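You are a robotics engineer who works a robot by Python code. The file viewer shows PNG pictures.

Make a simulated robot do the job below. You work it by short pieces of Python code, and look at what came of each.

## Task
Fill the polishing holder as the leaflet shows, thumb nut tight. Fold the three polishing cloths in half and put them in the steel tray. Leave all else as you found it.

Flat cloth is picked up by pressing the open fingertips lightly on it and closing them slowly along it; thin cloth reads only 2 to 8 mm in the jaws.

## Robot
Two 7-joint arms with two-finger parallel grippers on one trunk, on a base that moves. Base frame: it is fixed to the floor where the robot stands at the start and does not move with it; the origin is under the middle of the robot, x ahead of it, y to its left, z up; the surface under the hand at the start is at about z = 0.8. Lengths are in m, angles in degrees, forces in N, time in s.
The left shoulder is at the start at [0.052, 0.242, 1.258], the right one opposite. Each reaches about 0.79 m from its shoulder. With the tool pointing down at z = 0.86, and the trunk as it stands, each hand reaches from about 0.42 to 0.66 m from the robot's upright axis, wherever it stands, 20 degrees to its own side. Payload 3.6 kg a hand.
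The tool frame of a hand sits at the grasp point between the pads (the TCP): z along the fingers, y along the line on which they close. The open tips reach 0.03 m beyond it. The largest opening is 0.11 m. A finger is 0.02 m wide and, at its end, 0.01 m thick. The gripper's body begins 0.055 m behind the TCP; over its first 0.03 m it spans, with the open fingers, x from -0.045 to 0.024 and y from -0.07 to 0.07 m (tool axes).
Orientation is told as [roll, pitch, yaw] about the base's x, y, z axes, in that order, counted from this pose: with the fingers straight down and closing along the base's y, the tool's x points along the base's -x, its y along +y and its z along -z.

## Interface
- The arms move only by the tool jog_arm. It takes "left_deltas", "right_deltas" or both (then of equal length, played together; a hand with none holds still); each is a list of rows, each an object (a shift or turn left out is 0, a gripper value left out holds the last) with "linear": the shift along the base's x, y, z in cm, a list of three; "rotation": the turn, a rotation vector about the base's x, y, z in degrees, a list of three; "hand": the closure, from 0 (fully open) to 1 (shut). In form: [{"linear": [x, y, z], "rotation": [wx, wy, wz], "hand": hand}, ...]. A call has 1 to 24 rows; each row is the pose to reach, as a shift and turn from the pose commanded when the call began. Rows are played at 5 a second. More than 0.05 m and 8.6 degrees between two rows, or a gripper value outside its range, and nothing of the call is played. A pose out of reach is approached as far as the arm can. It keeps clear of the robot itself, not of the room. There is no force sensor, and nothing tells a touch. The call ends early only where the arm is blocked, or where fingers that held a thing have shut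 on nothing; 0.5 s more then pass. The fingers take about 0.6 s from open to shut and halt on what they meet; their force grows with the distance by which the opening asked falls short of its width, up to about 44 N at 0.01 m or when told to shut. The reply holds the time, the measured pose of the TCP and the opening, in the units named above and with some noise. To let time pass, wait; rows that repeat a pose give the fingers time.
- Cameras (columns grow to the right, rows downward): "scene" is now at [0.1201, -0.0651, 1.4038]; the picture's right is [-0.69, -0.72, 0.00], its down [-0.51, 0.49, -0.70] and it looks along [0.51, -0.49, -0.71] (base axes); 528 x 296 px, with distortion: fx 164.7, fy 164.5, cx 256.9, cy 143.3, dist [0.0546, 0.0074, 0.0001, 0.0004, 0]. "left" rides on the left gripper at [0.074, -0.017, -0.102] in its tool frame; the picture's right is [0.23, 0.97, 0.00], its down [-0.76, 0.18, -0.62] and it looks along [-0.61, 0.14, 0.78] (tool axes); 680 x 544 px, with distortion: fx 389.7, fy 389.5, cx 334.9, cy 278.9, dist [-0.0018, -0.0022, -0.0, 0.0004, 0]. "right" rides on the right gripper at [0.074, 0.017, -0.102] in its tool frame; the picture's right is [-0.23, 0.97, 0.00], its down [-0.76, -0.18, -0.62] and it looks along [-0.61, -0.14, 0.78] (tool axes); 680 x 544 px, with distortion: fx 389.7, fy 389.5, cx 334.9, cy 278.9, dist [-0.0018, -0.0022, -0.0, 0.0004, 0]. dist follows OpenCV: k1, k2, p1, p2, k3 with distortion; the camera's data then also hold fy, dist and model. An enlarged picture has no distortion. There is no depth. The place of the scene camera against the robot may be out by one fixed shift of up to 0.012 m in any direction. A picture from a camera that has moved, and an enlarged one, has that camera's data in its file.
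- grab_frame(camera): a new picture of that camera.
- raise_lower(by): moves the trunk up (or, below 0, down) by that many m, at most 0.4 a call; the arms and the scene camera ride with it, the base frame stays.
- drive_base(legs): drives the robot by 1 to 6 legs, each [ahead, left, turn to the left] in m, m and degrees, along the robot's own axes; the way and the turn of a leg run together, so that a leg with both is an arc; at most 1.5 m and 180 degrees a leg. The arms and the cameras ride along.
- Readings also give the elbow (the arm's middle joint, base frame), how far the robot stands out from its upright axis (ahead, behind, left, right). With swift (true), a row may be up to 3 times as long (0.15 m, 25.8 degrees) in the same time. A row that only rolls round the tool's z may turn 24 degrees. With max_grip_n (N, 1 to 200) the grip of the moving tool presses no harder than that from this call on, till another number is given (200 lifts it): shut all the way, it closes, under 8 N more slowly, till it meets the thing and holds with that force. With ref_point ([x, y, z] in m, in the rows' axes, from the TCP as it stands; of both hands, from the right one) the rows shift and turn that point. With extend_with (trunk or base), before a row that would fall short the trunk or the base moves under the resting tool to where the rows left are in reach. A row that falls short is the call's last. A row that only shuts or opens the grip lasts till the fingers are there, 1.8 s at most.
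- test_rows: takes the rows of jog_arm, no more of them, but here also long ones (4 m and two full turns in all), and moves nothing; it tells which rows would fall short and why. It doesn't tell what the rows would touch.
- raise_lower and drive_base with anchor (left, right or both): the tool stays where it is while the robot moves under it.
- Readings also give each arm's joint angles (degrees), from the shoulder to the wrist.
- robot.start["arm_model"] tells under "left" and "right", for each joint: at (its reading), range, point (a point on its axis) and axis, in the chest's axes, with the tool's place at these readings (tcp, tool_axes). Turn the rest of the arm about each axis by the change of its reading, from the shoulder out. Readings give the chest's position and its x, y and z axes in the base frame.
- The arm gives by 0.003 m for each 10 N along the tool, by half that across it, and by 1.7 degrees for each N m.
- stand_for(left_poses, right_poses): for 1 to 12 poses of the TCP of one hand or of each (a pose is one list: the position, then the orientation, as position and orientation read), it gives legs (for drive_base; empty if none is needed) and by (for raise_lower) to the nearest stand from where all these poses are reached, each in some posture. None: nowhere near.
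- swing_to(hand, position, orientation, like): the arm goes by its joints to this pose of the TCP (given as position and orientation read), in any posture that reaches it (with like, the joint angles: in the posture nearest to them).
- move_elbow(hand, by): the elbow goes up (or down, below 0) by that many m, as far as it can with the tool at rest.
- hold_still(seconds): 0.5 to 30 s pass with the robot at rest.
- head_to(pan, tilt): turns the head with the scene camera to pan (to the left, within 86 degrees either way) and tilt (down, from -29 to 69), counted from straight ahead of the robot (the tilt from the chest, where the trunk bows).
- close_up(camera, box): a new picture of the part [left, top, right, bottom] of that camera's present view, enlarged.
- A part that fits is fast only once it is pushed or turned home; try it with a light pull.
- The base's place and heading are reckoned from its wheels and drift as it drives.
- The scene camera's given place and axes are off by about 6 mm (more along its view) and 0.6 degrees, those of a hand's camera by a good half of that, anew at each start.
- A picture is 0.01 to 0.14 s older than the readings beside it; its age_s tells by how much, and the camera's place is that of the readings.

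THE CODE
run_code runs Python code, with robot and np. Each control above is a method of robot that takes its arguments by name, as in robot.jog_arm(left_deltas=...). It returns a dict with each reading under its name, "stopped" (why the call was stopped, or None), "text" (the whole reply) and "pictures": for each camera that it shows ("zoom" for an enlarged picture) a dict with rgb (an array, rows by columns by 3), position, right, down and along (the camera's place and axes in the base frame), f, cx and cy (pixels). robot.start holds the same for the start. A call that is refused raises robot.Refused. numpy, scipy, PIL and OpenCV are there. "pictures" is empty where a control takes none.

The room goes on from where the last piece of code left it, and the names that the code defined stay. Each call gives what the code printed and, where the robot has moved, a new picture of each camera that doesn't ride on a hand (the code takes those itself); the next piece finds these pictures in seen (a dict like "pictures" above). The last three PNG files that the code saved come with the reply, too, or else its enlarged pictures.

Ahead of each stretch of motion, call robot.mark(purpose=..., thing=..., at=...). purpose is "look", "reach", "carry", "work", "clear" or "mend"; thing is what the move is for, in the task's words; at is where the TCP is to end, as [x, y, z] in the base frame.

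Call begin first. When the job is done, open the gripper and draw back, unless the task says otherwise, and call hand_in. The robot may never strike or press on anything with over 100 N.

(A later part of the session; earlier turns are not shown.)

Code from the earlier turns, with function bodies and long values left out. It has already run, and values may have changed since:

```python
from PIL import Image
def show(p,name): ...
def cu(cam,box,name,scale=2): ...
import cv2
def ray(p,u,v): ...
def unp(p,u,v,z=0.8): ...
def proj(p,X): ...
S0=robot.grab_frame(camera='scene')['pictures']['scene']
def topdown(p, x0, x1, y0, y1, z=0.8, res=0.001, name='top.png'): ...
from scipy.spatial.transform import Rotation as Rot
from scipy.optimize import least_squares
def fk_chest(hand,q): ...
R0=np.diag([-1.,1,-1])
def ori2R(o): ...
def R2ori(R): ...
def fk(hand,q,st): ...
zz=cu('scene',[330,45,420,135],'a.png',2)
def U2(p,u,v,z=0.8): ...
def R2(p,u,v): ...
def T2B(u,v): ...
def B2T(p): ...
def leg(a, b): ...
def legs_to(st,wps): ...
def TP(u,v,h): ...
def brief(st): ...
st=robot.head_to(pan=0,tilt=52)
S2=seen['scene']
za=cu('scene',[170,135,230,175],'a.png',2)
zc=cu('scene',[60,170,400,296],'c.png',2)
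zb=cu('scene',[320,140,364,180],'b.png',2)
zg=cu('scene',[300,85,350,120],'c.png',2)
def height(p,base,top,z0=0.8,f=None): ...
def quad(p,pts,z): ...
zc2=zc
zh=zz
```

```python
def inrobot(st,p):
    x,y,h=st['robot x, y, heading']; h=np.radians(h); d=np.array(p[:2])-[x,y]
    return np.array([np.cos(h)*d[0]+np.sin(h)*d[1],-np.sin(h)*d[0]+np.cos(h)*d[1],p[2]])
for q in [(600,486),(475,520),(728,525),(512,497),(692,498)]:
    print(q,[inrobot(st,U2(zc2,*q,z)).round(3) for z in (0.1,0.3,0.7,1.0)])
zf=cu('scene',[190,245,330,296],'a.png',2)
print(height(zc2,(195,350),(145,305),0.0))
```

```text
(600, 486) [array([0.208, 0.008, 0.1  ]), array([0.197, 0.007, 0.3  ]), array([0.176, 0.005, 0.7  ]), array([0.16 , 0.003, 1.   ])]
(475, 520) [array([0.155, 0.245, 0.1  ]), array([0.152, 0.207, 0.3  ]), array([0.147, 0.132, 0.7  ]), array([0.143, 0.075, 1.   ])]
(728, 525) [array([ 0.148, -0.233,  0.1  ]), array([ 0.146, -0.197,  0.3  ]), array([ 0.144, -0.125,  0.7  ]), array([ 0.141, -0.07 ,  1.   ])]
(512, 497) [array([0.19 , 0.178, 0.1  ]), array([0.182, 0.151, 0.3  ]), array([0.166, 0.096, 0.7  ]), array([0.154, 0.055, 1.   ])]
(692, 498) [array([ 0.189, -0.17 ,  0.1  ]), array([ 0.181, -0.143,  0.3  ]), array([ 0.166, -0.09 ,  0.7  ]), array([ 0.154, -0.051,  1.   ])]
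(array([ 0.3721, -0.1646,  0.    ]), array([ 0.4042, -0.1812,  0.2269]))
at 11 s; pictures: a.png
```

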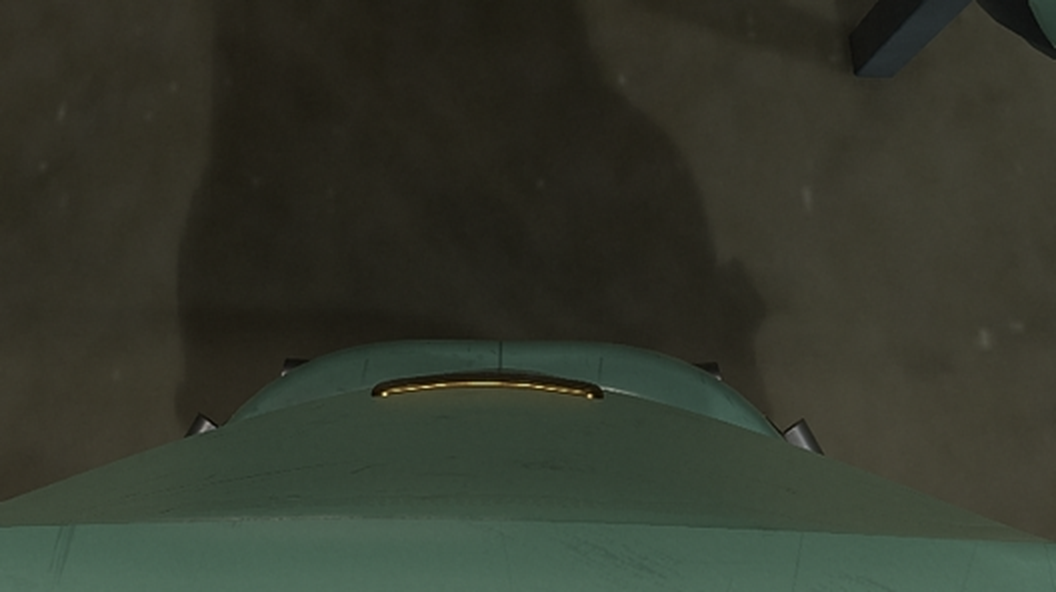

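```python
import re,time
def fromrobot(st,p):
    x,y,h=st['robot x, y, heading']; h=np.radians(h)
    return np.array([x+np.cos(h)*p[0]-np.sin(h)*p[1],y+np.sin(h)*p[0]+np.cos(h)*p[1],p[2]])
def trow(st,hand,P,R=None):
    row={'linear':list((np.array(P)-st[hand+'_position'])*100)}
    if R is not None: row['rotation']=list(Rot.from_matrix(R@ori2R(st[hand+'_orientation']).T).as_rotvec(degrees=True))
    return robot.test_rows(**{hand+'_deltas':[row]})['text']
t0=time.time()
for z in (1.0,0.9,0.85,0.8,0.7):
    lo,hi=0.55,0.9; best=None
    for i in range(6):
        m=(lo+hi)/2
        t=trow(st,'right',fromrobot(st,[m,-0.242,z]))
        if 'with the base' in t or 'no clear posture' in t: hi=m
        else: lo=m; best=t
    print(z,round(lo,3),best and best[:230])
print(time.time()-t0)
```

```text
1.0 0.725 right hand would fall short: row 1 (row 1: the arm is stretched; short by 0.084 m and 0.0 degrees; the last pose is in reach with the trunk moved by -0.3 m; with extend_with the robot looks for a place from which the rows are in r
0.9 0.763 right hand would fall short: row 1 (row 1: the arm is stretched; short by 0.141 m and 0.0 degrees; the last pose is in reach with the trunk moved by -0.35 m; with extend_with the robot looks for a place from which the rows are in 
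0.85 0.78 right hand would fall short: row 1 (row 1: the arm is stretched; short by 0.172 m and 0.0 degrees; the last pose is in reach with the trunk moved by -0.35 m; with extend_with the robot looks for a place from which the rows are in 
0.8 0.791 right hand would fall short: row 1 (row 1: the arm is stretched; short by 0.199 m and 0.0 degrees; the last pose is in reach with the trunk moved by -0.35 m; with extend_with the robot looks for a place from which the rows are in 
0.7 0.796 right hand would fall short: row 1 (row 1: the arm is stretched; short by 0.246 m and 0.0 degrees; the last pose is in reach with the trunk moved by -0.35 m; with extend_with the robot looks for a place from which the rows are in 
4.753195285797119
at 11 s; pictures: scene
```

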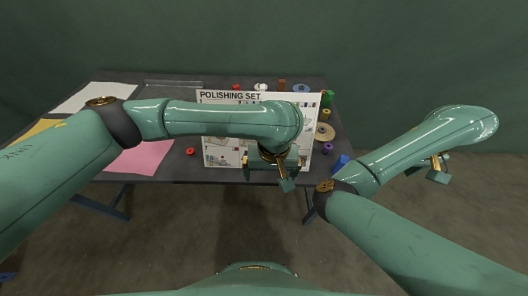

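```python
zst=dict(position=S0['position'],right=S0['right'],down=S0['down'],along=S0['along'])
# the third close-up of the start: f=982.4; recover its centre from the box
def zoomcam(S,box,f):
    pts=[ray(S,u,v)[1] for u,v in [(box[0],box[1]),(box[2],box[1]),(box[0],box[3]),(box[2],box[3])]]
    xy=np.array([[d@S['right']/(d@S['along']),d@S['down']/(d@S['along'])] for d in pts]); c=(xy.min(0)+xy.max(0))/2
    return dict(zst,f=f,cx=263.5-c[0]*f,cy=147.5-c[1]*f)
zq=zoomcam(S0,[285,62,365,112],982.4)
print('check', U2(zq,623+10,247,0.81),U2(zz,277,242,0.81))
for n,pts in dict(brown=[(440,92),(478,78),(510,88),(472,103),(440,92)],red=[(252,222),(268,204),(312,209),(298,228),(252,222)],white=[(398,155),(428,144),(473,161),(446,172),(398,155)]).items():
    print(n); P=quad(zq,pts,0.887); print('  T',B2T(P[:4].mean(0)))
print('rack h',height(zq,(238,486),(250,431),0.81))
for n,(b,t) in dict(c=((392,505),(406,441)),m=((491,456),(507,394)),f=((586,410),(603,349)),sp=((678,319),(742,140))).items():
    B,T=height(zq,b,t,0.81); print(n,B2T(B),T[2])
for q in [(257,400),(326,369),(394,338),(459,310),(522,283)]: print(B2T(U2(zq,*q,0.845)))
for n,q,z in [('ww',(284,194),0.83),('bw',(533,115),0.83),('or',(711,91),0.843)]: print(n,B2T(U2(zq,*q,z)))
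for n,q,z in [('yel',(558,438),0.843),('gr',(611,126),0.887),('or',(511,114),0.843),('bw',(143,25),0.83)]: print(n,B2T(U2(zg,*q,z)))
for n,q,z in [('pur',(338,85),0.843),('blue',(572,285),0.887)]: print(n,B2T(U2(zb,*q,z)))
print('tan',B2T(unp(S2,324,130,0.83)))
```

```text
check [ 0.6064 -1.3608  0.81  ] [ 0.6075 -1.367   0.81  ]
brown
  side 0.0388 -97.2
  side 0.0235 -178.9
  side 0.0398 83.9
  side 0.0241 -1.5
[[ 0.7418 -1.3079  0.887 ]
 [ 0.737  -1.3464  0.887 ]
 [ 0.7134 -1.3468  0.887 ]
 [ 0.7177 -1.3072  0.887 ]
 [ 0.7418 -1.3079  0.887 ]]
  T [0.5654 0.2781]
red
  side 0.0278 -74.2
  side 0.0257 -149.1
  side 0.0285 108.0
  side 0.0266 29.0
[[ 0.7147 -1.0612  0.887 ]
 [ 0.7223 -1.088   0.887 ]
 [ 0.7002 -1.1012  0.887 ]
 [ 0.6914 -1.0741  0.887 ]
 [ 0.7147 -1.0612  0.887 ]]
  T [0.5135 0.5193]
white
  side 0.0279 -98.3
  side 0.0331 176.8
  side 0.0261 83.4
  side 0.034 -0.1
[[ 0.7068 -1.2035  0.887 ]
 [ 0.7028 -1.2312  0.887 ]
 [ 0.6698 -1.2294  0.887 ]
 [ 0.6728 -1.2035  0.887 ]
 [ 0.7068 -1.2035  0.887 ]]
  T [0.5121 0.3822]
rack h (array([ 0.6142, -0.9318,  0.81  ]), array([ 0.614 , -0.9319,  0.8444]))
c [0.3382 0.6016] 0.8492206538979155
m [0.3384 0.5165] 0.848525192457649
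f [0.3378 0.4303] 0.8483303003087584
sp [0.3724 0.2908] 0.9221895121551094
[0.4218 0.6285]
[0.4223 0.5713]
[0.4232 0.5119]
[0.4227 0.4541]
[0.4222 0.396 ]
ww [0.6139 0.3913]
bw [0.5966 0.1512]
or [0.5295 0.0441]
yel [0.3815 0.0651]
gr [0.4716 0.0428]
or [0.5408 0.0436]
bw [0.6085 0.1515]
pur [0.1655 0.1064]
blue [0.0719 0.0872]
tan [0.2658 0.098 ]
at 11 s; pictures: none, as the robot has not moved
```

```python
def toolcam(p,st,hand):
    R=ori2R(st[hand+'_orientation']); t=np.array(st[hand+'_position'])
    q=dict(p); q['position']=R.T@(p['position']-t)
    for k in ('right','down','along'): q[k]=R.T@p[k]
    return q
def overlay(p,pts,name,scale=1,col=(255,0,255),lines=None):
    im=np.ascontiguousarray(cv2.resize(p['rgb'],None,fx=scale,fy=scale,interpolation=cv2.INTER_CUBIC))
    if len(pts):
      for u,v in (proj(p,pts)+0.5)*scale-0.5: cv2.drawMarker(im,(int(round(u)),int(round(v))),col,cv2.MARKER_CROSS,9,1)
    for L in (lines or []):
        uv=((proj(p,L)+0.5)*scale-0.5)
        cv2.polylines(im,[np.round(uv*16).astype(np.int32)],False,col,1,cv2.LINE_AA,4)
    Image.fromarray(im).save(name); return im
ims=[]
for h in ('left','right'):
    r=robot.grab_frame(camera=h); p=r['pictures'][h]; q=toolcam(p,st,h)
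    print(h,{k:q[k] for k in ('position','right','down','along')})
    pts=[[x,y,z] for x in (-0.01,0.01) for y in (-0.055,0.055) for z in (0.03,0,-0.02)]
    p2=dict(q,rgb=np.clip(p['rgb'].astype(float)*1.6,0,255).astype(np.uint8))
    overlay(p2,pts,h+'.png',2)
```

```text
left {'position': array([ 0.0742, -0.0176, -0.1026]), 'right': array([0.2272, 0.9739, 0.0011]), 'down': array([-0.7619,  0.1785, -0.6226]), 'along': array([-0.6064,  0.1406,  0.7825])}
right {'position': array([ 0.0723,  0.0178, -0.1017]), 'right': array([-0.2275,  0.9738,  0.0007]), 'down': array([-0.7613, -0.1775, -0.6235]), 'along': array([-0.6071, -0.1424,  0.7818])}
at 11 s; pictures: left.png, right.png
```

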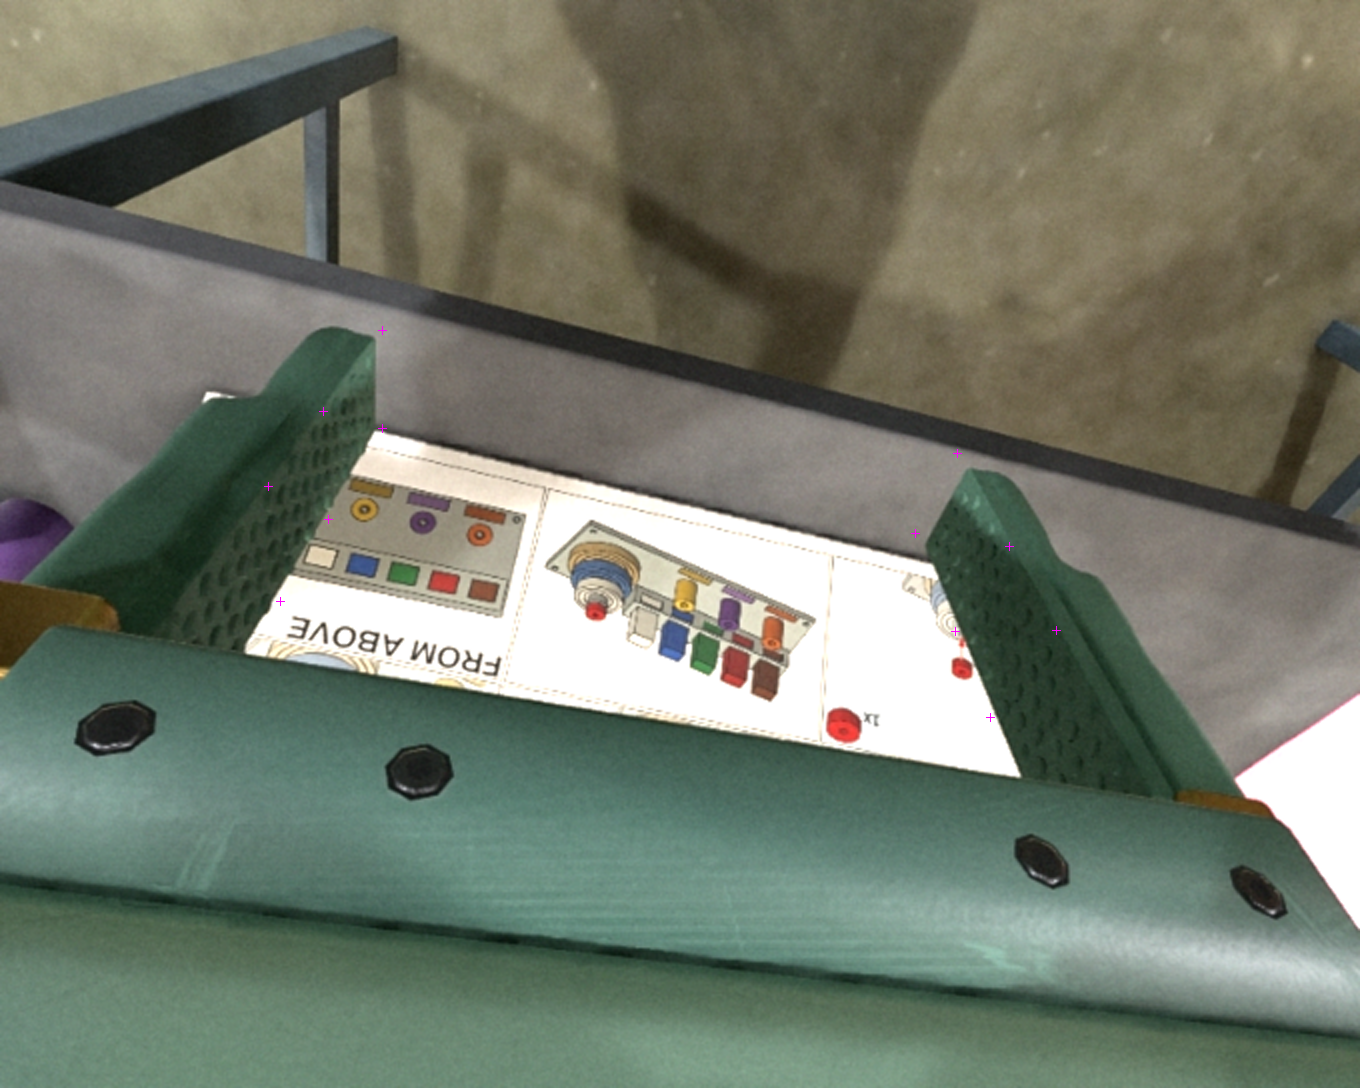

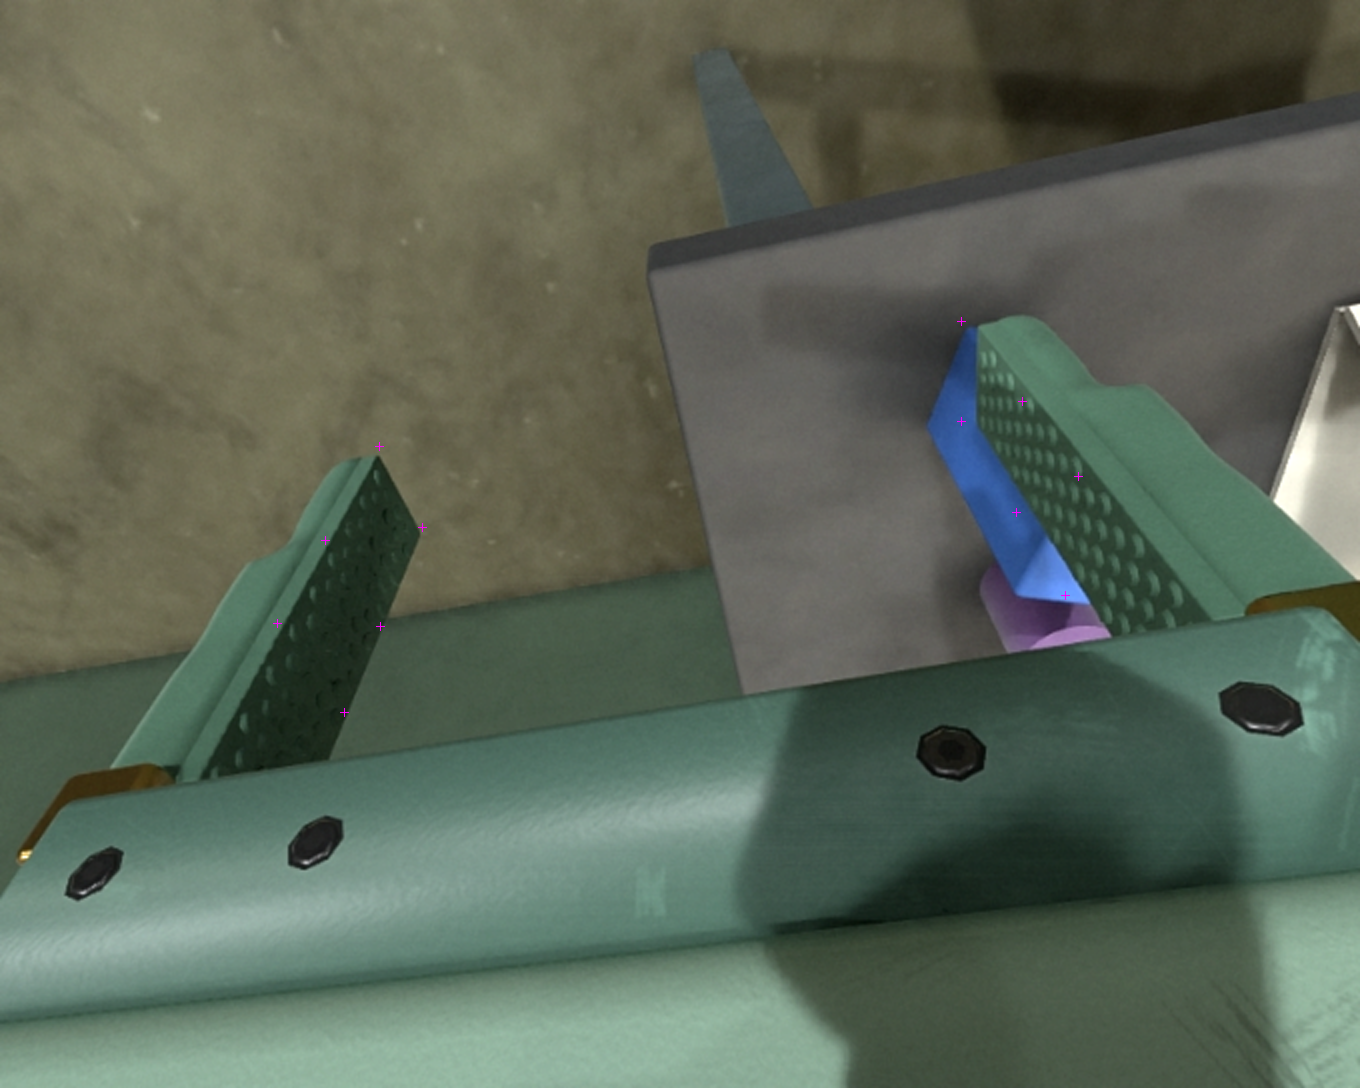

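```python
r=robot.grab_frame(camera='right'); print(r.keys()); print(r['text'])
for i in range(4):
    r=robot.grab_frame(camera='right'); p=r['pictures']['right']; print(p['position'],p['along'],p['right'])
print(st['right_position'],st['right_orientation'])
NOM={}
def orth(M):
    U,_,Vt=np.linalg.svd(M); return U@Vt
Mr=orth(np.array([[-0.2274,0.9738,0.0],[-0.7616,-0.178,-0.623],[-0.6067,-0.1415,0.7821]]).T)
Ml=orth(np.array([[0.2274,0.9738,0.0],[-0.7616,0.178,-0.623],[-0.6067,0.1415,0.7821]]).T)
NOM={'left':(np.array([0.074,-0.017,-0.102]),Ml),'right':(np.array([0.074,0.017,-0.102]),Mr)}
def camt(h,d):
    t,M=NOM[h]; M=Rot.from_rotvec(d[3:]).as_matrix()@M
    return dict(position=t+d[:3],right=M[:,0],down=M[:,1],along=M[:,2],f=389.7,fy=389.5,cx=334.9,cy=278.9,dist=np.array([-0.0018,-0.0022,0,0.0004,0]))
obs={'left':dict(c=[(-1,1,374,338),(-1,-1,375,428),(1,1,968,470),(1,-1,927,547)],e=[(-1,-1,245,650),(1,-1,1020,776),(1,1,1150,790)],s=[(116,727),(420,771),(1042,861),(1258,892)]),
 'right':dict(c=[(-1,1,378,456),(-1,-1,420,533),(1,1,976,327),(1,-1,977,425)],e=[(-1,-1,330,758),(-1,1,200,778),(1,-1,1112,636),(1,1,1215,618)],s=[(94,873),(315,842),(951,752),(1261,708)])}
def res(x):
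    zt,w,sx,sz,a,b,hy=x[12:]; out=[]
    for i,h in enumerate(('left','right')):
        d=x[6*i:6*i+6]; c=camt(h,d); o=obs[h]
        for sy,s,u,v in o['c']: out+=list((proj(c,[s*w,sy*hy,zt])[0]-[(u-.5)/2,(v-.5)/2])/0.8)
        for sy,s,u,v in o['e']:
            A,B=proj(c,[[s*w,sy*hy,zt],[s*w,sy*hy,-0.03]]); n=np.array([-(B-A)[1],(B-A)[0]]); n/=np.linalg.norm(n)
            out.append((np.array([(u-.5)/2,(v-.5)/2])-A)@n/1.5)
        for y,(u,v) in zip((-b,-a,a,b),o['s']): out+=list((proj(c,[sx,y,sz])[0]-[(u-.5)/2,(v-.5)/2])/0.5)
        out+=list(d[:3]/0.002)+list(d[3:]/np.radians(0.25))
    out+=[(zt-0.03)/0.003,(hy-0.055)/0.0003]
    return out
s=least_squares(res,np.r_[np.zeros(12),0.03,0.01,0.024,-0.06,0.03,0.055,0.055],x_scale=0.001)
print(s.x[:3],np.degrees(s.x[3:6]),s.x[6:9],np.degrees(s.x[9:12]),s.x[12:],s.cost); print(np.round(s.fun,1))
CAL={'left':s.x[:6].copy(),'right':s.x[6:12].copy()}
```

```text
dict_keys(['stopped', 'text', 'taken', 'pictures'])
taken
[ 0.0713 -1.5152  1.0455] [ 0.5953 -0.2009 -0.778 ] [0.3247 0.9458 0.0043]
[ 0.0713 -1.5152  1.0455] [ 0.5953 -0.2009 -0.778 ] [0.3247 0.9458 0.0043]
[ 0.0713 -1.5152  1.0455] [ 0.5953 -0.2009 -0.778 ] [0.3247 0.9458 0.0043]
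[ 0.0713 -1.5152  1.0455] [ 0.5953 -0.2009 -0.778 ] [0.3247 0.9458 0.0043]
[0.1422, -1.5399, 0.9442] [0.2, -0.4, -5.8]
[-0.001  -0.0014  0.001 ] [ 0.1973  0.0291 -0.4985] [-0.0023 -0.0013  0.0007] [-0.181  -0.0322  0.0016] [ 0.0263  0.0094  0.0226 -0.0664  0.025   0.0456  0.0552] 13.704510986970948
[ 0.8 -0.5 -0.3  2.5  0.4 -0.9 -0.7 -1.4 -0.8  0.7 -0.7  0.2 -0.2 -0.2
  0.2 -0.1  0.1  0.2  0.  -0.5 -0.7  0.5  0.8  0.1 -2.   0.2  0.2  0.1
  0.5  1.2  0.2 -0.2 -0.9 -0.8 -0.2  0.1 -1.3 -0.1  0.   0.2  0.   0.
  0.1 -0.  -0.2 -1.2 -0.6  0.3 -0.7 -0.1  0.  -1.2  0.6]
at 11 s; pictures: none, as the robot has not moved
```

```python
from scipy.interpolate import PchipInterpolator, CubicSpline
def pose(st,h): return np.array(st[h+'_position']),ori2R(st[h+'_orientation'])
def gv(w): return float(np.clip(1-w/0.11,0,1))
def YR(yaw,tilt=0):
    # tool down with this yaw; tilt>0 leans the fingers toward the tool's -x (away from the camera), <0 toward the camera's side
    return Rot.from_euler('z',yaw,degrees=True).as_matrix()@Rot.from_euler('y',-tilt,degrees=True).as_matrix()@R0
def dense(st,h,wps,n=400):
    P0,Rs=pose(st,h); g0=GRIP[h]
    X=[np.r_[np.zeros(3),np.zeros(3),g0]]; 
    for w in wps:
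        P=np.array(w[0],float); R=w[1] if len(w)>1 and w[1] is not None else None
        rv=Rot.from_matrix(R@Rs.T).as_rotvec(degrees=True) if R is not None else X[-1][3:6]
        g=w[2] if len(w)>2 and w[2] is not None else X[-1][6]
        X.append(np.r_[P-P0,rv,g])
    X=np.array(X)
    seg=np.maximum(np.maximum(np.linalg.norm(np.diff(X[:,:3],axis=0),axis=1),np.linalg.norm(np.diff(X[:,3:6],axis=0),axis=1)/200),1e-4)
    t=np.r_[0,np.cumsum(seg)]
    return PchipInterpolator(t,X)(np.linspace(0,t[-1],n))
def cost(D,step,rstep):
    r=Rot.from_rotvec(D[:,3:6],degrees=True); dr=np.degrees((r[1:]*r[:-1].inv()).magnitude())
    return np.r_[0,np.cumsum(np.maximum(np.linalg.norm(np.diff(D[:,:3],axis=0),axis=1)/step,dr/rstep)+1e-9)]
def mkrows(st,plans,step=0.04,rstep=8,nmin=1,ease=True):
    Ds={h:dense(st,h,w) for h,w in plans.items()}; Cs={h:cost(D,step,rstep) for h,D in Ds.items()}
    c=max(C[-1] for C in Cs.values())
    n=max(nmin,int(np.ceil(c+(1.0 if ease and c>2 else 0))))
    w=np.ones(n)
    if ease and c>2: w[0]=0.6; w[-1]=0.4
    s=np.cumsum(w)/w.sum()
    out={}
    for h,D in Ds.items():
        C=Cs[h]; Xs=np.stack([np.interp(s*C[-1],C,D[:,k]) for k in range(7)],1)
        out[h+'_deltas']=[{'linear':[round(float(v)*100,3) for v in x[:3]],'rotation':[round(float(v),3) for v in x[3:6]],'hand':round(float(np.clip(x[6],0,1)),4)} for x in Xs]
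    return out
GRIP={'left':0.0,'right':0.0}
LOG=[]
def play(rows,**kw):
    global st
    st=robot.jog_arm(**rows,**kw)
    for k,v in rows.items():
        if 'hand' in v[-1]: GRIP[k.split('_')[0]]=v[-1]['hand']
    LOG.append({k:v for k,v in st.items() if k not in('pictures','text')})
    if st['stopped']: print('STOPPED',st['stopped'])
    if 'short' in st['text']: print(st['text'])
    return st
def go(plans,step=0.04,rstep=8,nmin=1,test=True,**kw):
    rows=mkrows(st,plans,step,rstep,nmin)
    if test:
        t=robot.test_rows(**rows)['text']
        if 'would fall short' in t: print(t); raise RuntimeError('short')
    return play(rows,**kw)
def hs(h): print(h,st[h+'_position'],st[h+'_orientation'],'w',st[h+'_grip_width'],'q',st[h+'_joint angles'],'el',st[h+'_elbow'])
def hp(h):
    p=robot.grab_frame(camera=h)['pictures'][h]; return p
plans={'left':[([0.17,-0.98,0.995],YR(-45),gv(0.09)),([0.28,-0.865,0.96],YR(-85),gv(0.07)),([0.3643,-0.8666,0.90],YR(-98),gv(0.062))],
       'right':[([0.2138,-1.4534,0.94],YR(-28.6),gv(0.06))]}
rows=mkrows(st,plans); print(len(rows['left_deltas'])); print(robot.test_rows(**rows)['text'])
```

```text
14
every row is in reach
at 11 s; pictures: scene
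```

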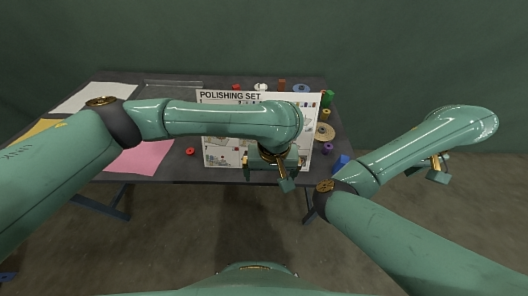

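```python
robot.mark(purpose='reach',thing='thumb nut (left hand) and blue bar (right hand)',at=[0.3643,-0.8666,0.90])
st=play(rows); hs('left'); hs('right')
PL1=hp('left'); PR1=hp('right'); stA=st
for h,p in (('left',PL1),('right',PR1)):
    q=toolcam(p,st,h); print(h,{k:q[k] for k in ('position','right','down','along')})
overlay(PL1,[[0.3643,-0.8666,0.816]],'left.png',2); overlay(PR1,[[0.2138,-1.4534,0.8865]],'right.png',2)
zl=cu('scene',[190,85,330,175],'a.png',2)
```

```text
left [0.3644, -0.8672, 0.9004] [-0.1, 0.2, -98.1] w 0.063 q [57.5, 33.0, -53.8, 70.0, 92.4, -110.7, -29.5] el [0.109, -0.7319, 1.103]
right [0.2134, -1.4533, 0.9399] [0.0, -0.2, -28.5] w 0.061 q [39.0, -18.2, 32.8, 99.5, 74.7, 159.1, 93.9] el [0.0109, -1.276, 1.0208]
left {'position': array([ 0.0736, -0.0177, -0.1023]), 'right': array([ 0.2275,  0.9739, -0.0005]), 'down': array([-0.7607,  0.1774, -0.6244]), 'along': array([-0.6079,  0.1423,  0.7811])}
right {'position': array([ 0.0723,  0.0181, -0.102 ]), 'right': array([-0.2264,  0.9741,  0.0004]), 'down': array([-0.7615, -0.1767, -0.6235]), 'along': array([-0.6073, -0.1416,  0.7817])}
at 15 s; pictures: scene, left.png, right.png, a.png
```

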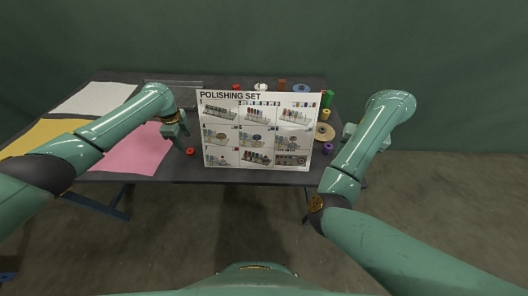

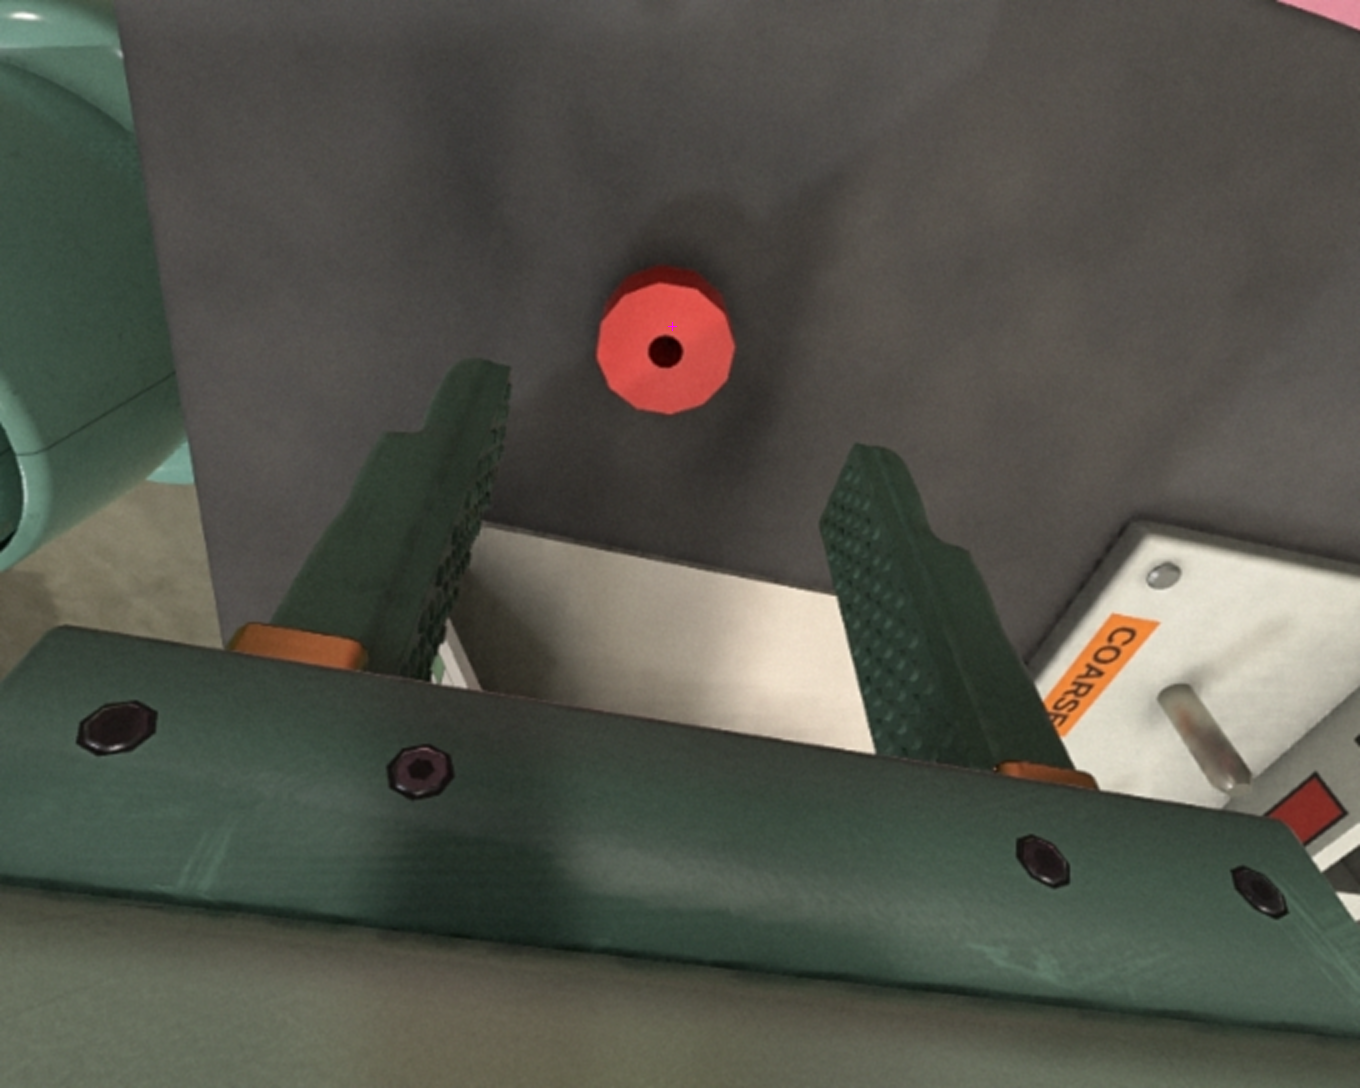

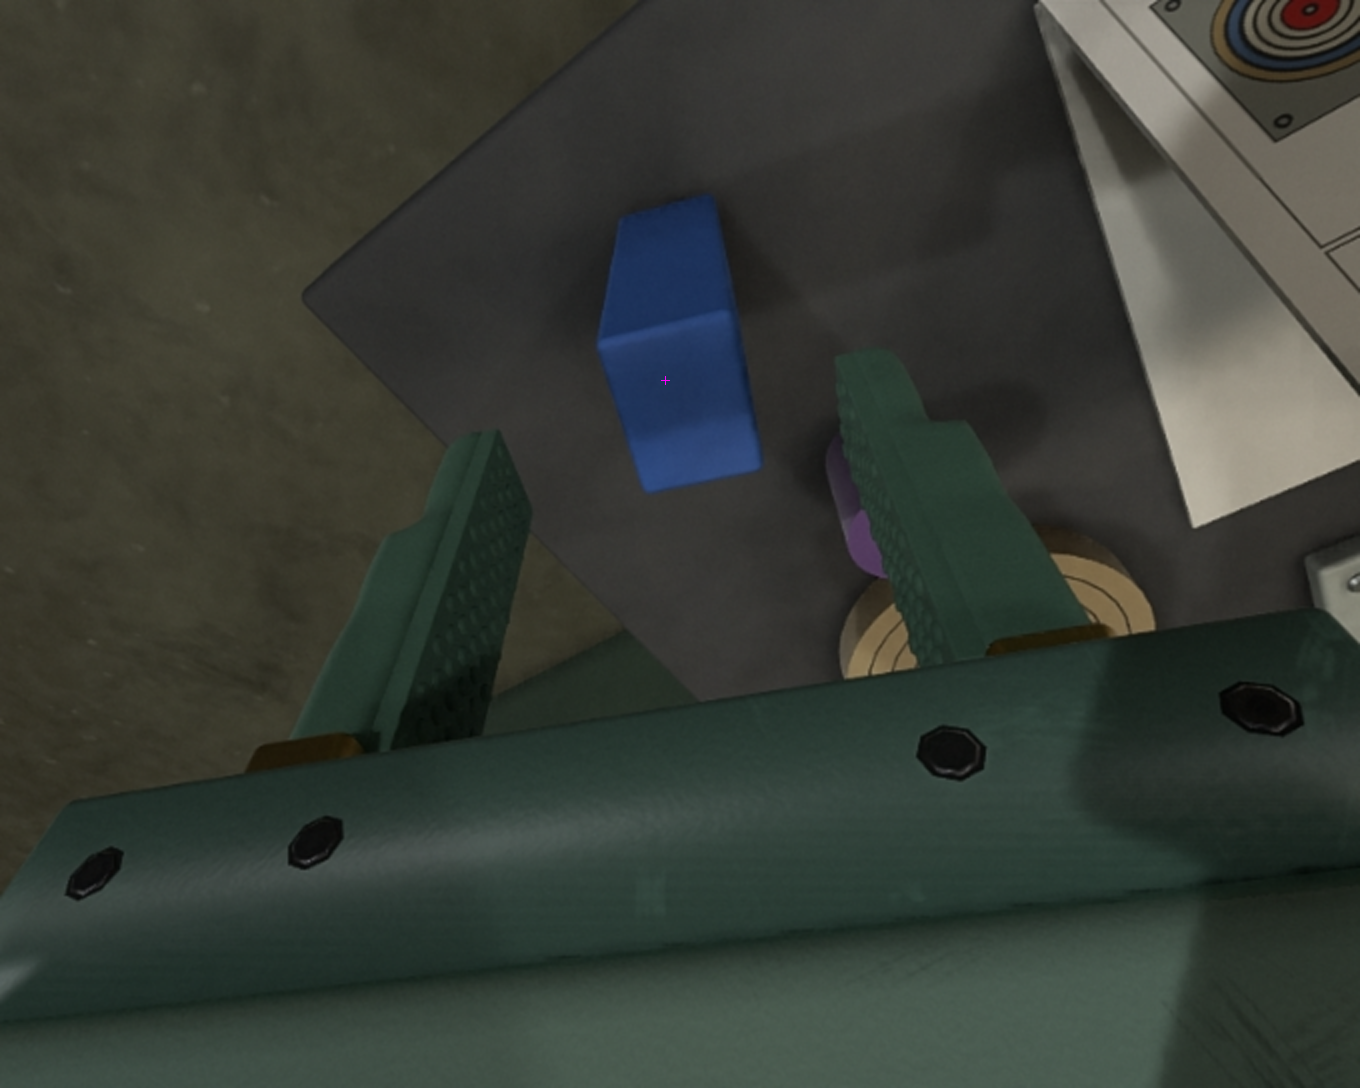

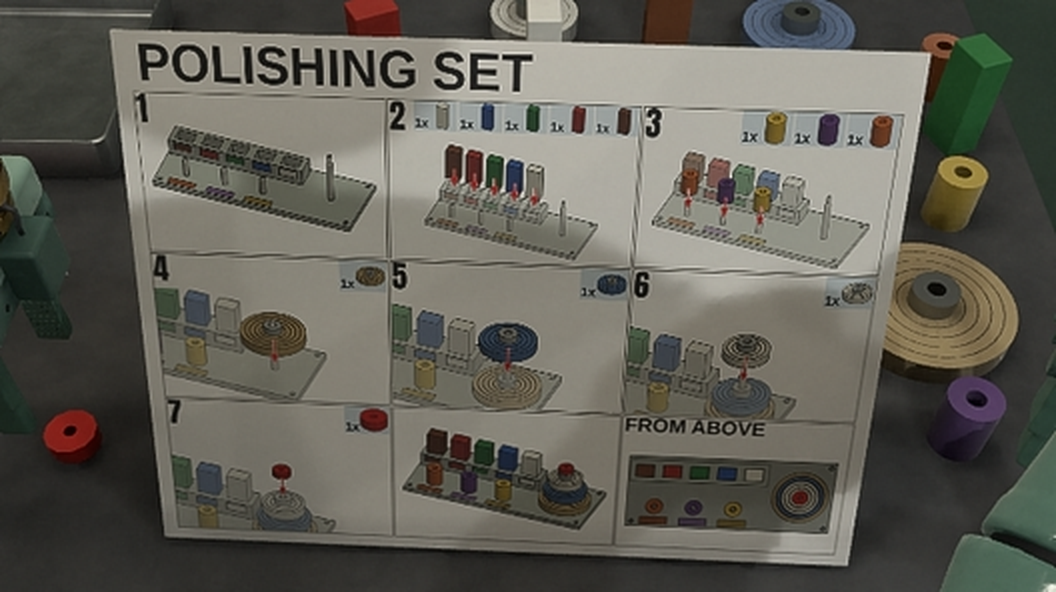

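```python
from scipy.ndimage import map_coordinates, gaussian_filter
GIVS={'left':[],'right':[]}
def camM(p): return orth(np.array([p['right'],p['down'],p['along']]).T)
def addgiv(h,p,st):
    q=toolcam(p,st,h); GIVS[h].append((q['position'],camM(q)))
addgiv('left',PL1,stA); addgiv('right',PR1,stA)
GIVS['left'].append((np.array([0.0742,-0.0176,-0.1026]),orth(np.array([[0.2272,0.9739,0.0011],[-0.7619,0.1785,-0.6226],[-0.6064,0.1406,0.7825]]).T)))
GIVS['right'].append((np.array([0.0723,0.0178,-0.1017]),orth(np.array([[-0.2275,0.9738,0.0007],[-0.7613,-0.1775,-0.6235],[-0.6071,-0.1424,0.7818]]).T)))
GIV={}
def setgiv():
    for h in GIVS: GIV[h]=(np.mean([g[0] for g in GIVS[h]],0),orth(np.mean([g[1] for g in GIVS[h]],0)))
setgiv()
def fix(h,p):
    t,M=GIV[h]; R=camM(p)@M.T; T=p['position']-R@t
    c=camt(h,CAL[h]); q=dict(p); q['T']=T; q['R']=R; q['raw']={k:p[k] for k in ('position','right','down','along')}; q['hand']=h
    q['position']=T+R@c['position']
    for k in ('right','down','along'): q[k]=R@c[k]
    return q
def hp(h,box=None):
    if box is None: p=robot.grab_frame(camera=h)['pictures'][h]
    else: p=robot.close_up(camera=h,box=[int(b) for b in box])['pictures']['zoom']
    return fix(h,p)
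def circ(c,r,z=None,a0=0,a1=360,n=48):
    a=np.radians(np.linspace(a0,a1,n+1)); z=c[2] if z is None else z
    return np.stack([c[0]+r*np.cos(a),c[1]+r*np.sin(a),np.full(n+1,z)],1)
def seg(A,B,n=10,m=0.12): 
    t=np.linspace(m,1-m,n)[:,None]; return np.array(A)*(1-t)+np.array(B)*t
def edgefit(pics,model,x0,sig,searches=(10,5,3,2),minG=2.0,verbose=True):
    # model(x,i) -> list of polylines for picture i
    x0=np.array(x0,float); sig=np.array(sig,float); x=x0.copy(); free=sig>0
    ims=[gaussian_filter(np.sqrt(p['rgb'].astype(float))*16,(0.7,0.7,0)) for p in pics]
    def pts(x,i):
        Ls=model(x,i); uv=[proj(pics[i],L) for L in Ls]
        tn=[np.gradient(a,axis=0) for a in uv]; uv=np.vstack(uv); tn=np.vstack(tn)
        n=np.stack([-tn[:,1],tn[:,0]],1); return uv,n/(np.linalg.norm(n,axis=1)[:,None]+1e-12)
    for S in searches:
        tg=[]
        for i,im in enumerate(ims):
            uv,n=pts(x,i); d=np.arange(-S-0.5,S+0.51,0.25)
            Q=uv[:,None,:]+n[:,None,:]*d[None,:,None]
            tt=np.stack([n[:,1],-n[:,0]],1)[:,None,:]
            V=sum(np.stack([map_coordinates(im[...,c],[(Q+k*tt)[...,1],(Q+k*tt)[...,0]],order=1,mode='nearest') for c in range(3)],-1) for k in (-1,0,1))/3
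            G=np.linalg.norm(V[:,4:]-V[:,:-4],axis=-1); dd=d[2:-2]
            j=np.argmax(G*np.exp(-0.5*(dd/(1.3*S))**2),1); g=G[np.arange(len(j)),j]
            ok=(g>minG)&(j>0)&(j<len(dd)-1)&(uv[:,0]>2)&(uv[:,1]>2)&(uv[:,0]<im.shape[1]-3)&(uv[:,1]<im.shape[0]-3)
            tg.append((uv+n*dd[j][:,None],n,ok))
        def f(y):
            xx=x0.copy(); xx[free]=x0[free]+y*sig[free]
            o=[(((np.vstack([proj(pics[i],L) for L in model(xx,i)])-t)*n).sum(1))[ok]/0.5 for i,(t,n,ok) in enumerate(tg)]
            return np.concatenate(o+[y])
        s=least_squares(f,(x-x0)[free]/sig[free],loss='cauchy' if S<6 else 'soft_l1',f_scale=1.5)
        x=x0.copy(); x[free]=x0[free]+s.x*sig[free]
    r=s.fun[:-free.sum()]*0.5
    if verbose: print('fit',np.round(x,4),'n',len(r),'med',np.median(np.abs(r)).round(2),'in',(np.abs(r)<1).mean().round(2))
    return x
def crop(p,lines,name=None,size=700,pad=40,pts=None,gain=1.0,draw=True):
    uv=np.vstack([proj(p,L) for L in lines]); c=(uv.min(0)+uv.max(0))/2; w=(uv.max(0)-uv.min(0)).max()+2*pad
    k=size/w; A=np.array([[k,0,size/2-k*c[0]],[0,k,size/2-k*c[1]]])
    im=cv2.warpAffine(np.clip(p['rgb']*float(gain),0,255).astype(np.uint8),A,(size,size),flags=cv2.INTER_CUBIC)
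    if draw:
      for L in lines:
        q=proj(p,L)*k+A[:,2]
        for a in q: cv2.circle(im,tuple(np.round(a*16).astype(int)),14,(255,0,255),-1,cv2.LINE_AA,4)
    if name: Image.fromarray(im).save(name)
    return im
def nutm(x,i=0):
    V=circ(x[:3],x[3],a0=x[4],a1=x[4]+360,n=12)
    return [seg(V[k],V[k+1],4,0.2) for k in range(12)]+[circ(x[:3],x[5],n=20)]
PL1=hp('left'); PR1=hp('right')
c=U2(PL1,665,351,0.816); v=U2(PL1,735,349,0.816)-c
xn=edgefit([PL1],nutm,[*c,np.linalg.norm(v),np.degrees(np.arctan2(v[1],v[0])),0.0043],[.005,.005,0,.003,10,.001])
c2=U2(za,377,231,0.816)
xs=edgefit([za],nutm,[*c2,0.0175,xn[4],0.0043],[.005,.005,0,.003,10,.001])
def boxV(x):  # cx,cy,ztop,yaw,L,W,H
    a=np.radians(x[3]); e=np.array([np.cos(a),np.sin(a),0])*x[4]/2; f=np.array([-np.sin(a),np.cos(a),0])*x[5]/2; c=np.array(x[:3])
    T=np.array([c+e+f,c-e+f,c-e-f,c+e-f]); return T,T-[0,0,x[6]]
def barm(p,x0):
    T,B=boxV(x0); vis=[]
    for k in range(4):
        m=(T[k]+T[(k+1)%4])/2; vis.append((m-np.array(x0[:3]))@(p['position']-m)>0)
    def m(x,i=0):
        T,B=boxV(x); L=[seg(T[k],T[(k+1)%4]) for k in range(4)]
        for k in range(4):
            if vis[k]: L.append(seg(B[k],B[(k+1)%4]))
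            if vis[k]!=vis[k-1]: L.append(seg(T[k],B[k],14))
        return L
    return m
P=np.array([U2(PR1,*q,0.8865) for q in [(598,347),(729,312),(763,468),(646,493)]]); print(P)
x0=[*P.mean(0),-28.6,0.036,0.027,0.0865]; bm=barm(PR1,x0)
xb=edgefit([PR1],bm,x0,[.005,.005,0,5,.003,.003,.005])
Image.fromarray(np.hstack([crop(PL1,nutm(xn),size=500),crop(za,nutm(xs),size=500),crop(PR1,bm(xb),size=500,gain=1.5)])).save('a.png')
print(PL1['T'],PR1['T'])
```

```text
fit [ 0.3624 -0.8733  0.816   0.0175 10.1079  0.0041] n 69 med 0.01 in 1.0
fit [ 0.3641 -0.8667  0.816   0.0171  9.5043  0.0041] n 69 med 0.02 in 1.0
[[ 0.1984 -1.4605  0.8865]
 [ 0.2108 -1.4354  0.8865]
 [ 0.245  -1.4528  0.8865]
 [ 0.232  -1.4779  0.8865]]
fit [  0.2213  -1.4561   0.8865 -28.6076   0.0392   0.0292   0.0903] n 88 med 0.23 in 0.94
[ 0.3644 -0.8676  0.9003] [ 0.2135 -1.4531  0.94  ]
at 15 s; pictures: a.png
```

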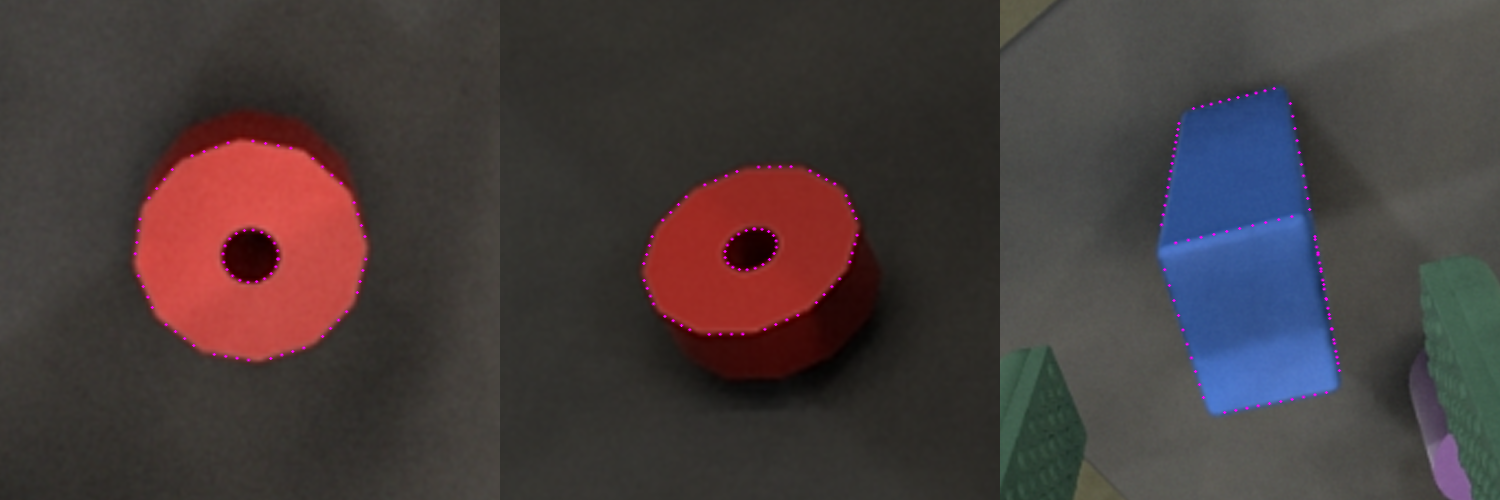

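```python
go({'left':[([0.3624,-0.8715,0.853],YR(-95),None)],'right':[([0.2185,-1.4545,0.905],YR(-28.6),None)]},step=0.02)
hs('left');hs('right')
PL2=hp('left'); PR2=hp('right')
for h,p in (('left',PL2),('right',PR2)): addgiv(h,p['raw'],st)
xn=edgefit([PL1,PL2],nutm,[0.3624,-0.8715,0.82,0.017,10.1,0.004],[.005,.005,0.01,.003,10,.001],searches=(14,8,4,2))
x0=[0.219,-1.455,0.893,-28.6,0.0375,0.028,0.087]; bm=barm(PR1,x0)
xb=edgefit([PR1,PR2],bm,x0,[.005,.005,0.01,5,.003,.003,.005],searches=(14,8,4,2))
Image.fromarray(np.hstack([crop(PL2,nutm(xn),size=600),crop(PR2,bm(xb),size=600,gain=1.5)])).save('a.png')
print(PL2['T'],PR2['T'])
```

```text
left [0.3621, -0.8715, 0.8531] [0.1, -0.3, -95.1] w 0.063 q [54.2, 30.1, -54.0, 64.1, 85.8, -102.3, -32.9] el [0.1032, -0.7459, 1.0861]
right [0.2183, -1.4546, 0.9053] [-0.1, 0.1, -29.0] w 0.061 q [34.7, -13.7, 28.5, 94.7, 90.3, 150.8, 108.6] el [-0.0059, -1.2972, 1.003]
fit [ 0.3622 -0.8727  0.8175  0.0174  9.8565  0.0041] n 138 med 0.05 in 1.0
fit [  0.2192  -1.4545   0.8912 -28.7222   0.0382   0.0285   0.0881] n 175 med 0.26 in 0.91
[ 0.3621 -0.8719  0.8529] [ 0.2182 -1.4544  0.9055]
at 17 s; pictures: scene, a.png
```

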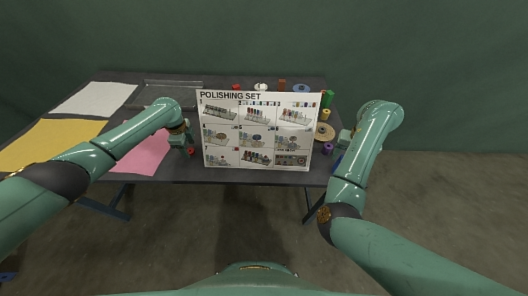

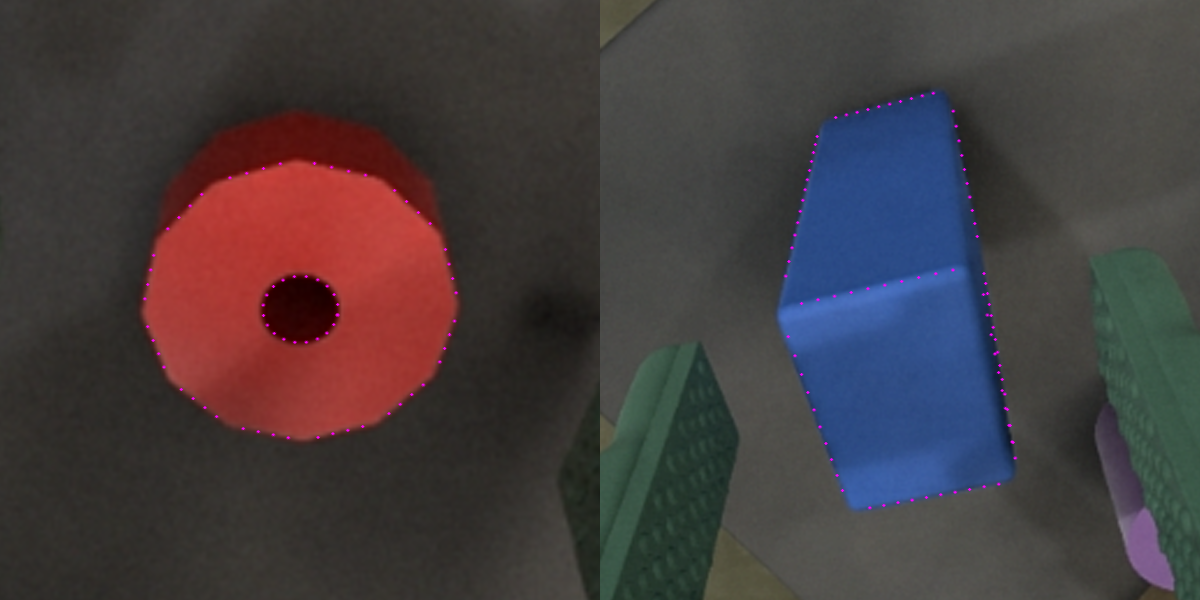

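```python
def nutb(x,i=0):
    V=circ(x[:3],x[3],z=x[2]-x[5],a0=x[4],a1=x[4]+360,n=12)
    return [seg(V[k],V[k+1],6,0.2) for k in (1,2,3)]
print(edgefit([PL2],nutb,[*xn[:5],0.015],[0,0,0,0,0,0.005]))
go({'left':[([0.3622,-0.8727,0.8315],YR(-95.1),None)],'right':[([0.2192,-1.4545,0.879],YR(-28.7),None)]},step=0.012)
hs('left');hs('right')
play({'left_deltas':[{'hand':1.0}],'right_deltas':[{'hand':1.0}]})
hs('left');hs('right')
PL3=hp('left'); PR3=hp('right')
Image.fromarray(np.hstack([PL3['rgb'],PR3['rgb']])).save('a.png')
```

```text
fit [ 0.3622 -0.8727  0.8175  0.0174  9.8565  0.0129] n 18 med 0.03 in 1.0
[ 0.3622 -0.8727  0.8175  0.0174  9.8565  0.0129]
left [0.3619, -0.8725, 0.8311] [-0.1, 0.2, -95.1] w 0.063 q [53.4, 28.1, -54.4, 60.0, 82.9, -98.7, -35.9] el [0.1032, -0.7562, 1.0791]
right [0.2188, -1.4549, 0.8787] [0.0, -0.1, -28.5] w 0.061 q [32.5, -12.7, 28.1, 91.8, 100.4, 141.7, 117.5] el [-0.0159, -1.301, 0.9961]
left [0.3628, -0.8729, 0.8319] [-0.2, 0.3, -95.1] w 0.0318 q [53.6, 27.9, -54.4, 59.7, 83.0, -99.0, -35.9] el [0.104, -0.757, 1.0803]
right [0.2192, -1.4545, 0.8791] [0.1, -0.2, -28.5] w 0.0274 q [32.5, -12.8, 28.1, 92.0, 100.5, 141.6, 117.6] el [-0.0159, -1.301, 0.9961]
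at 19 s; pictures: scene, a.png
```

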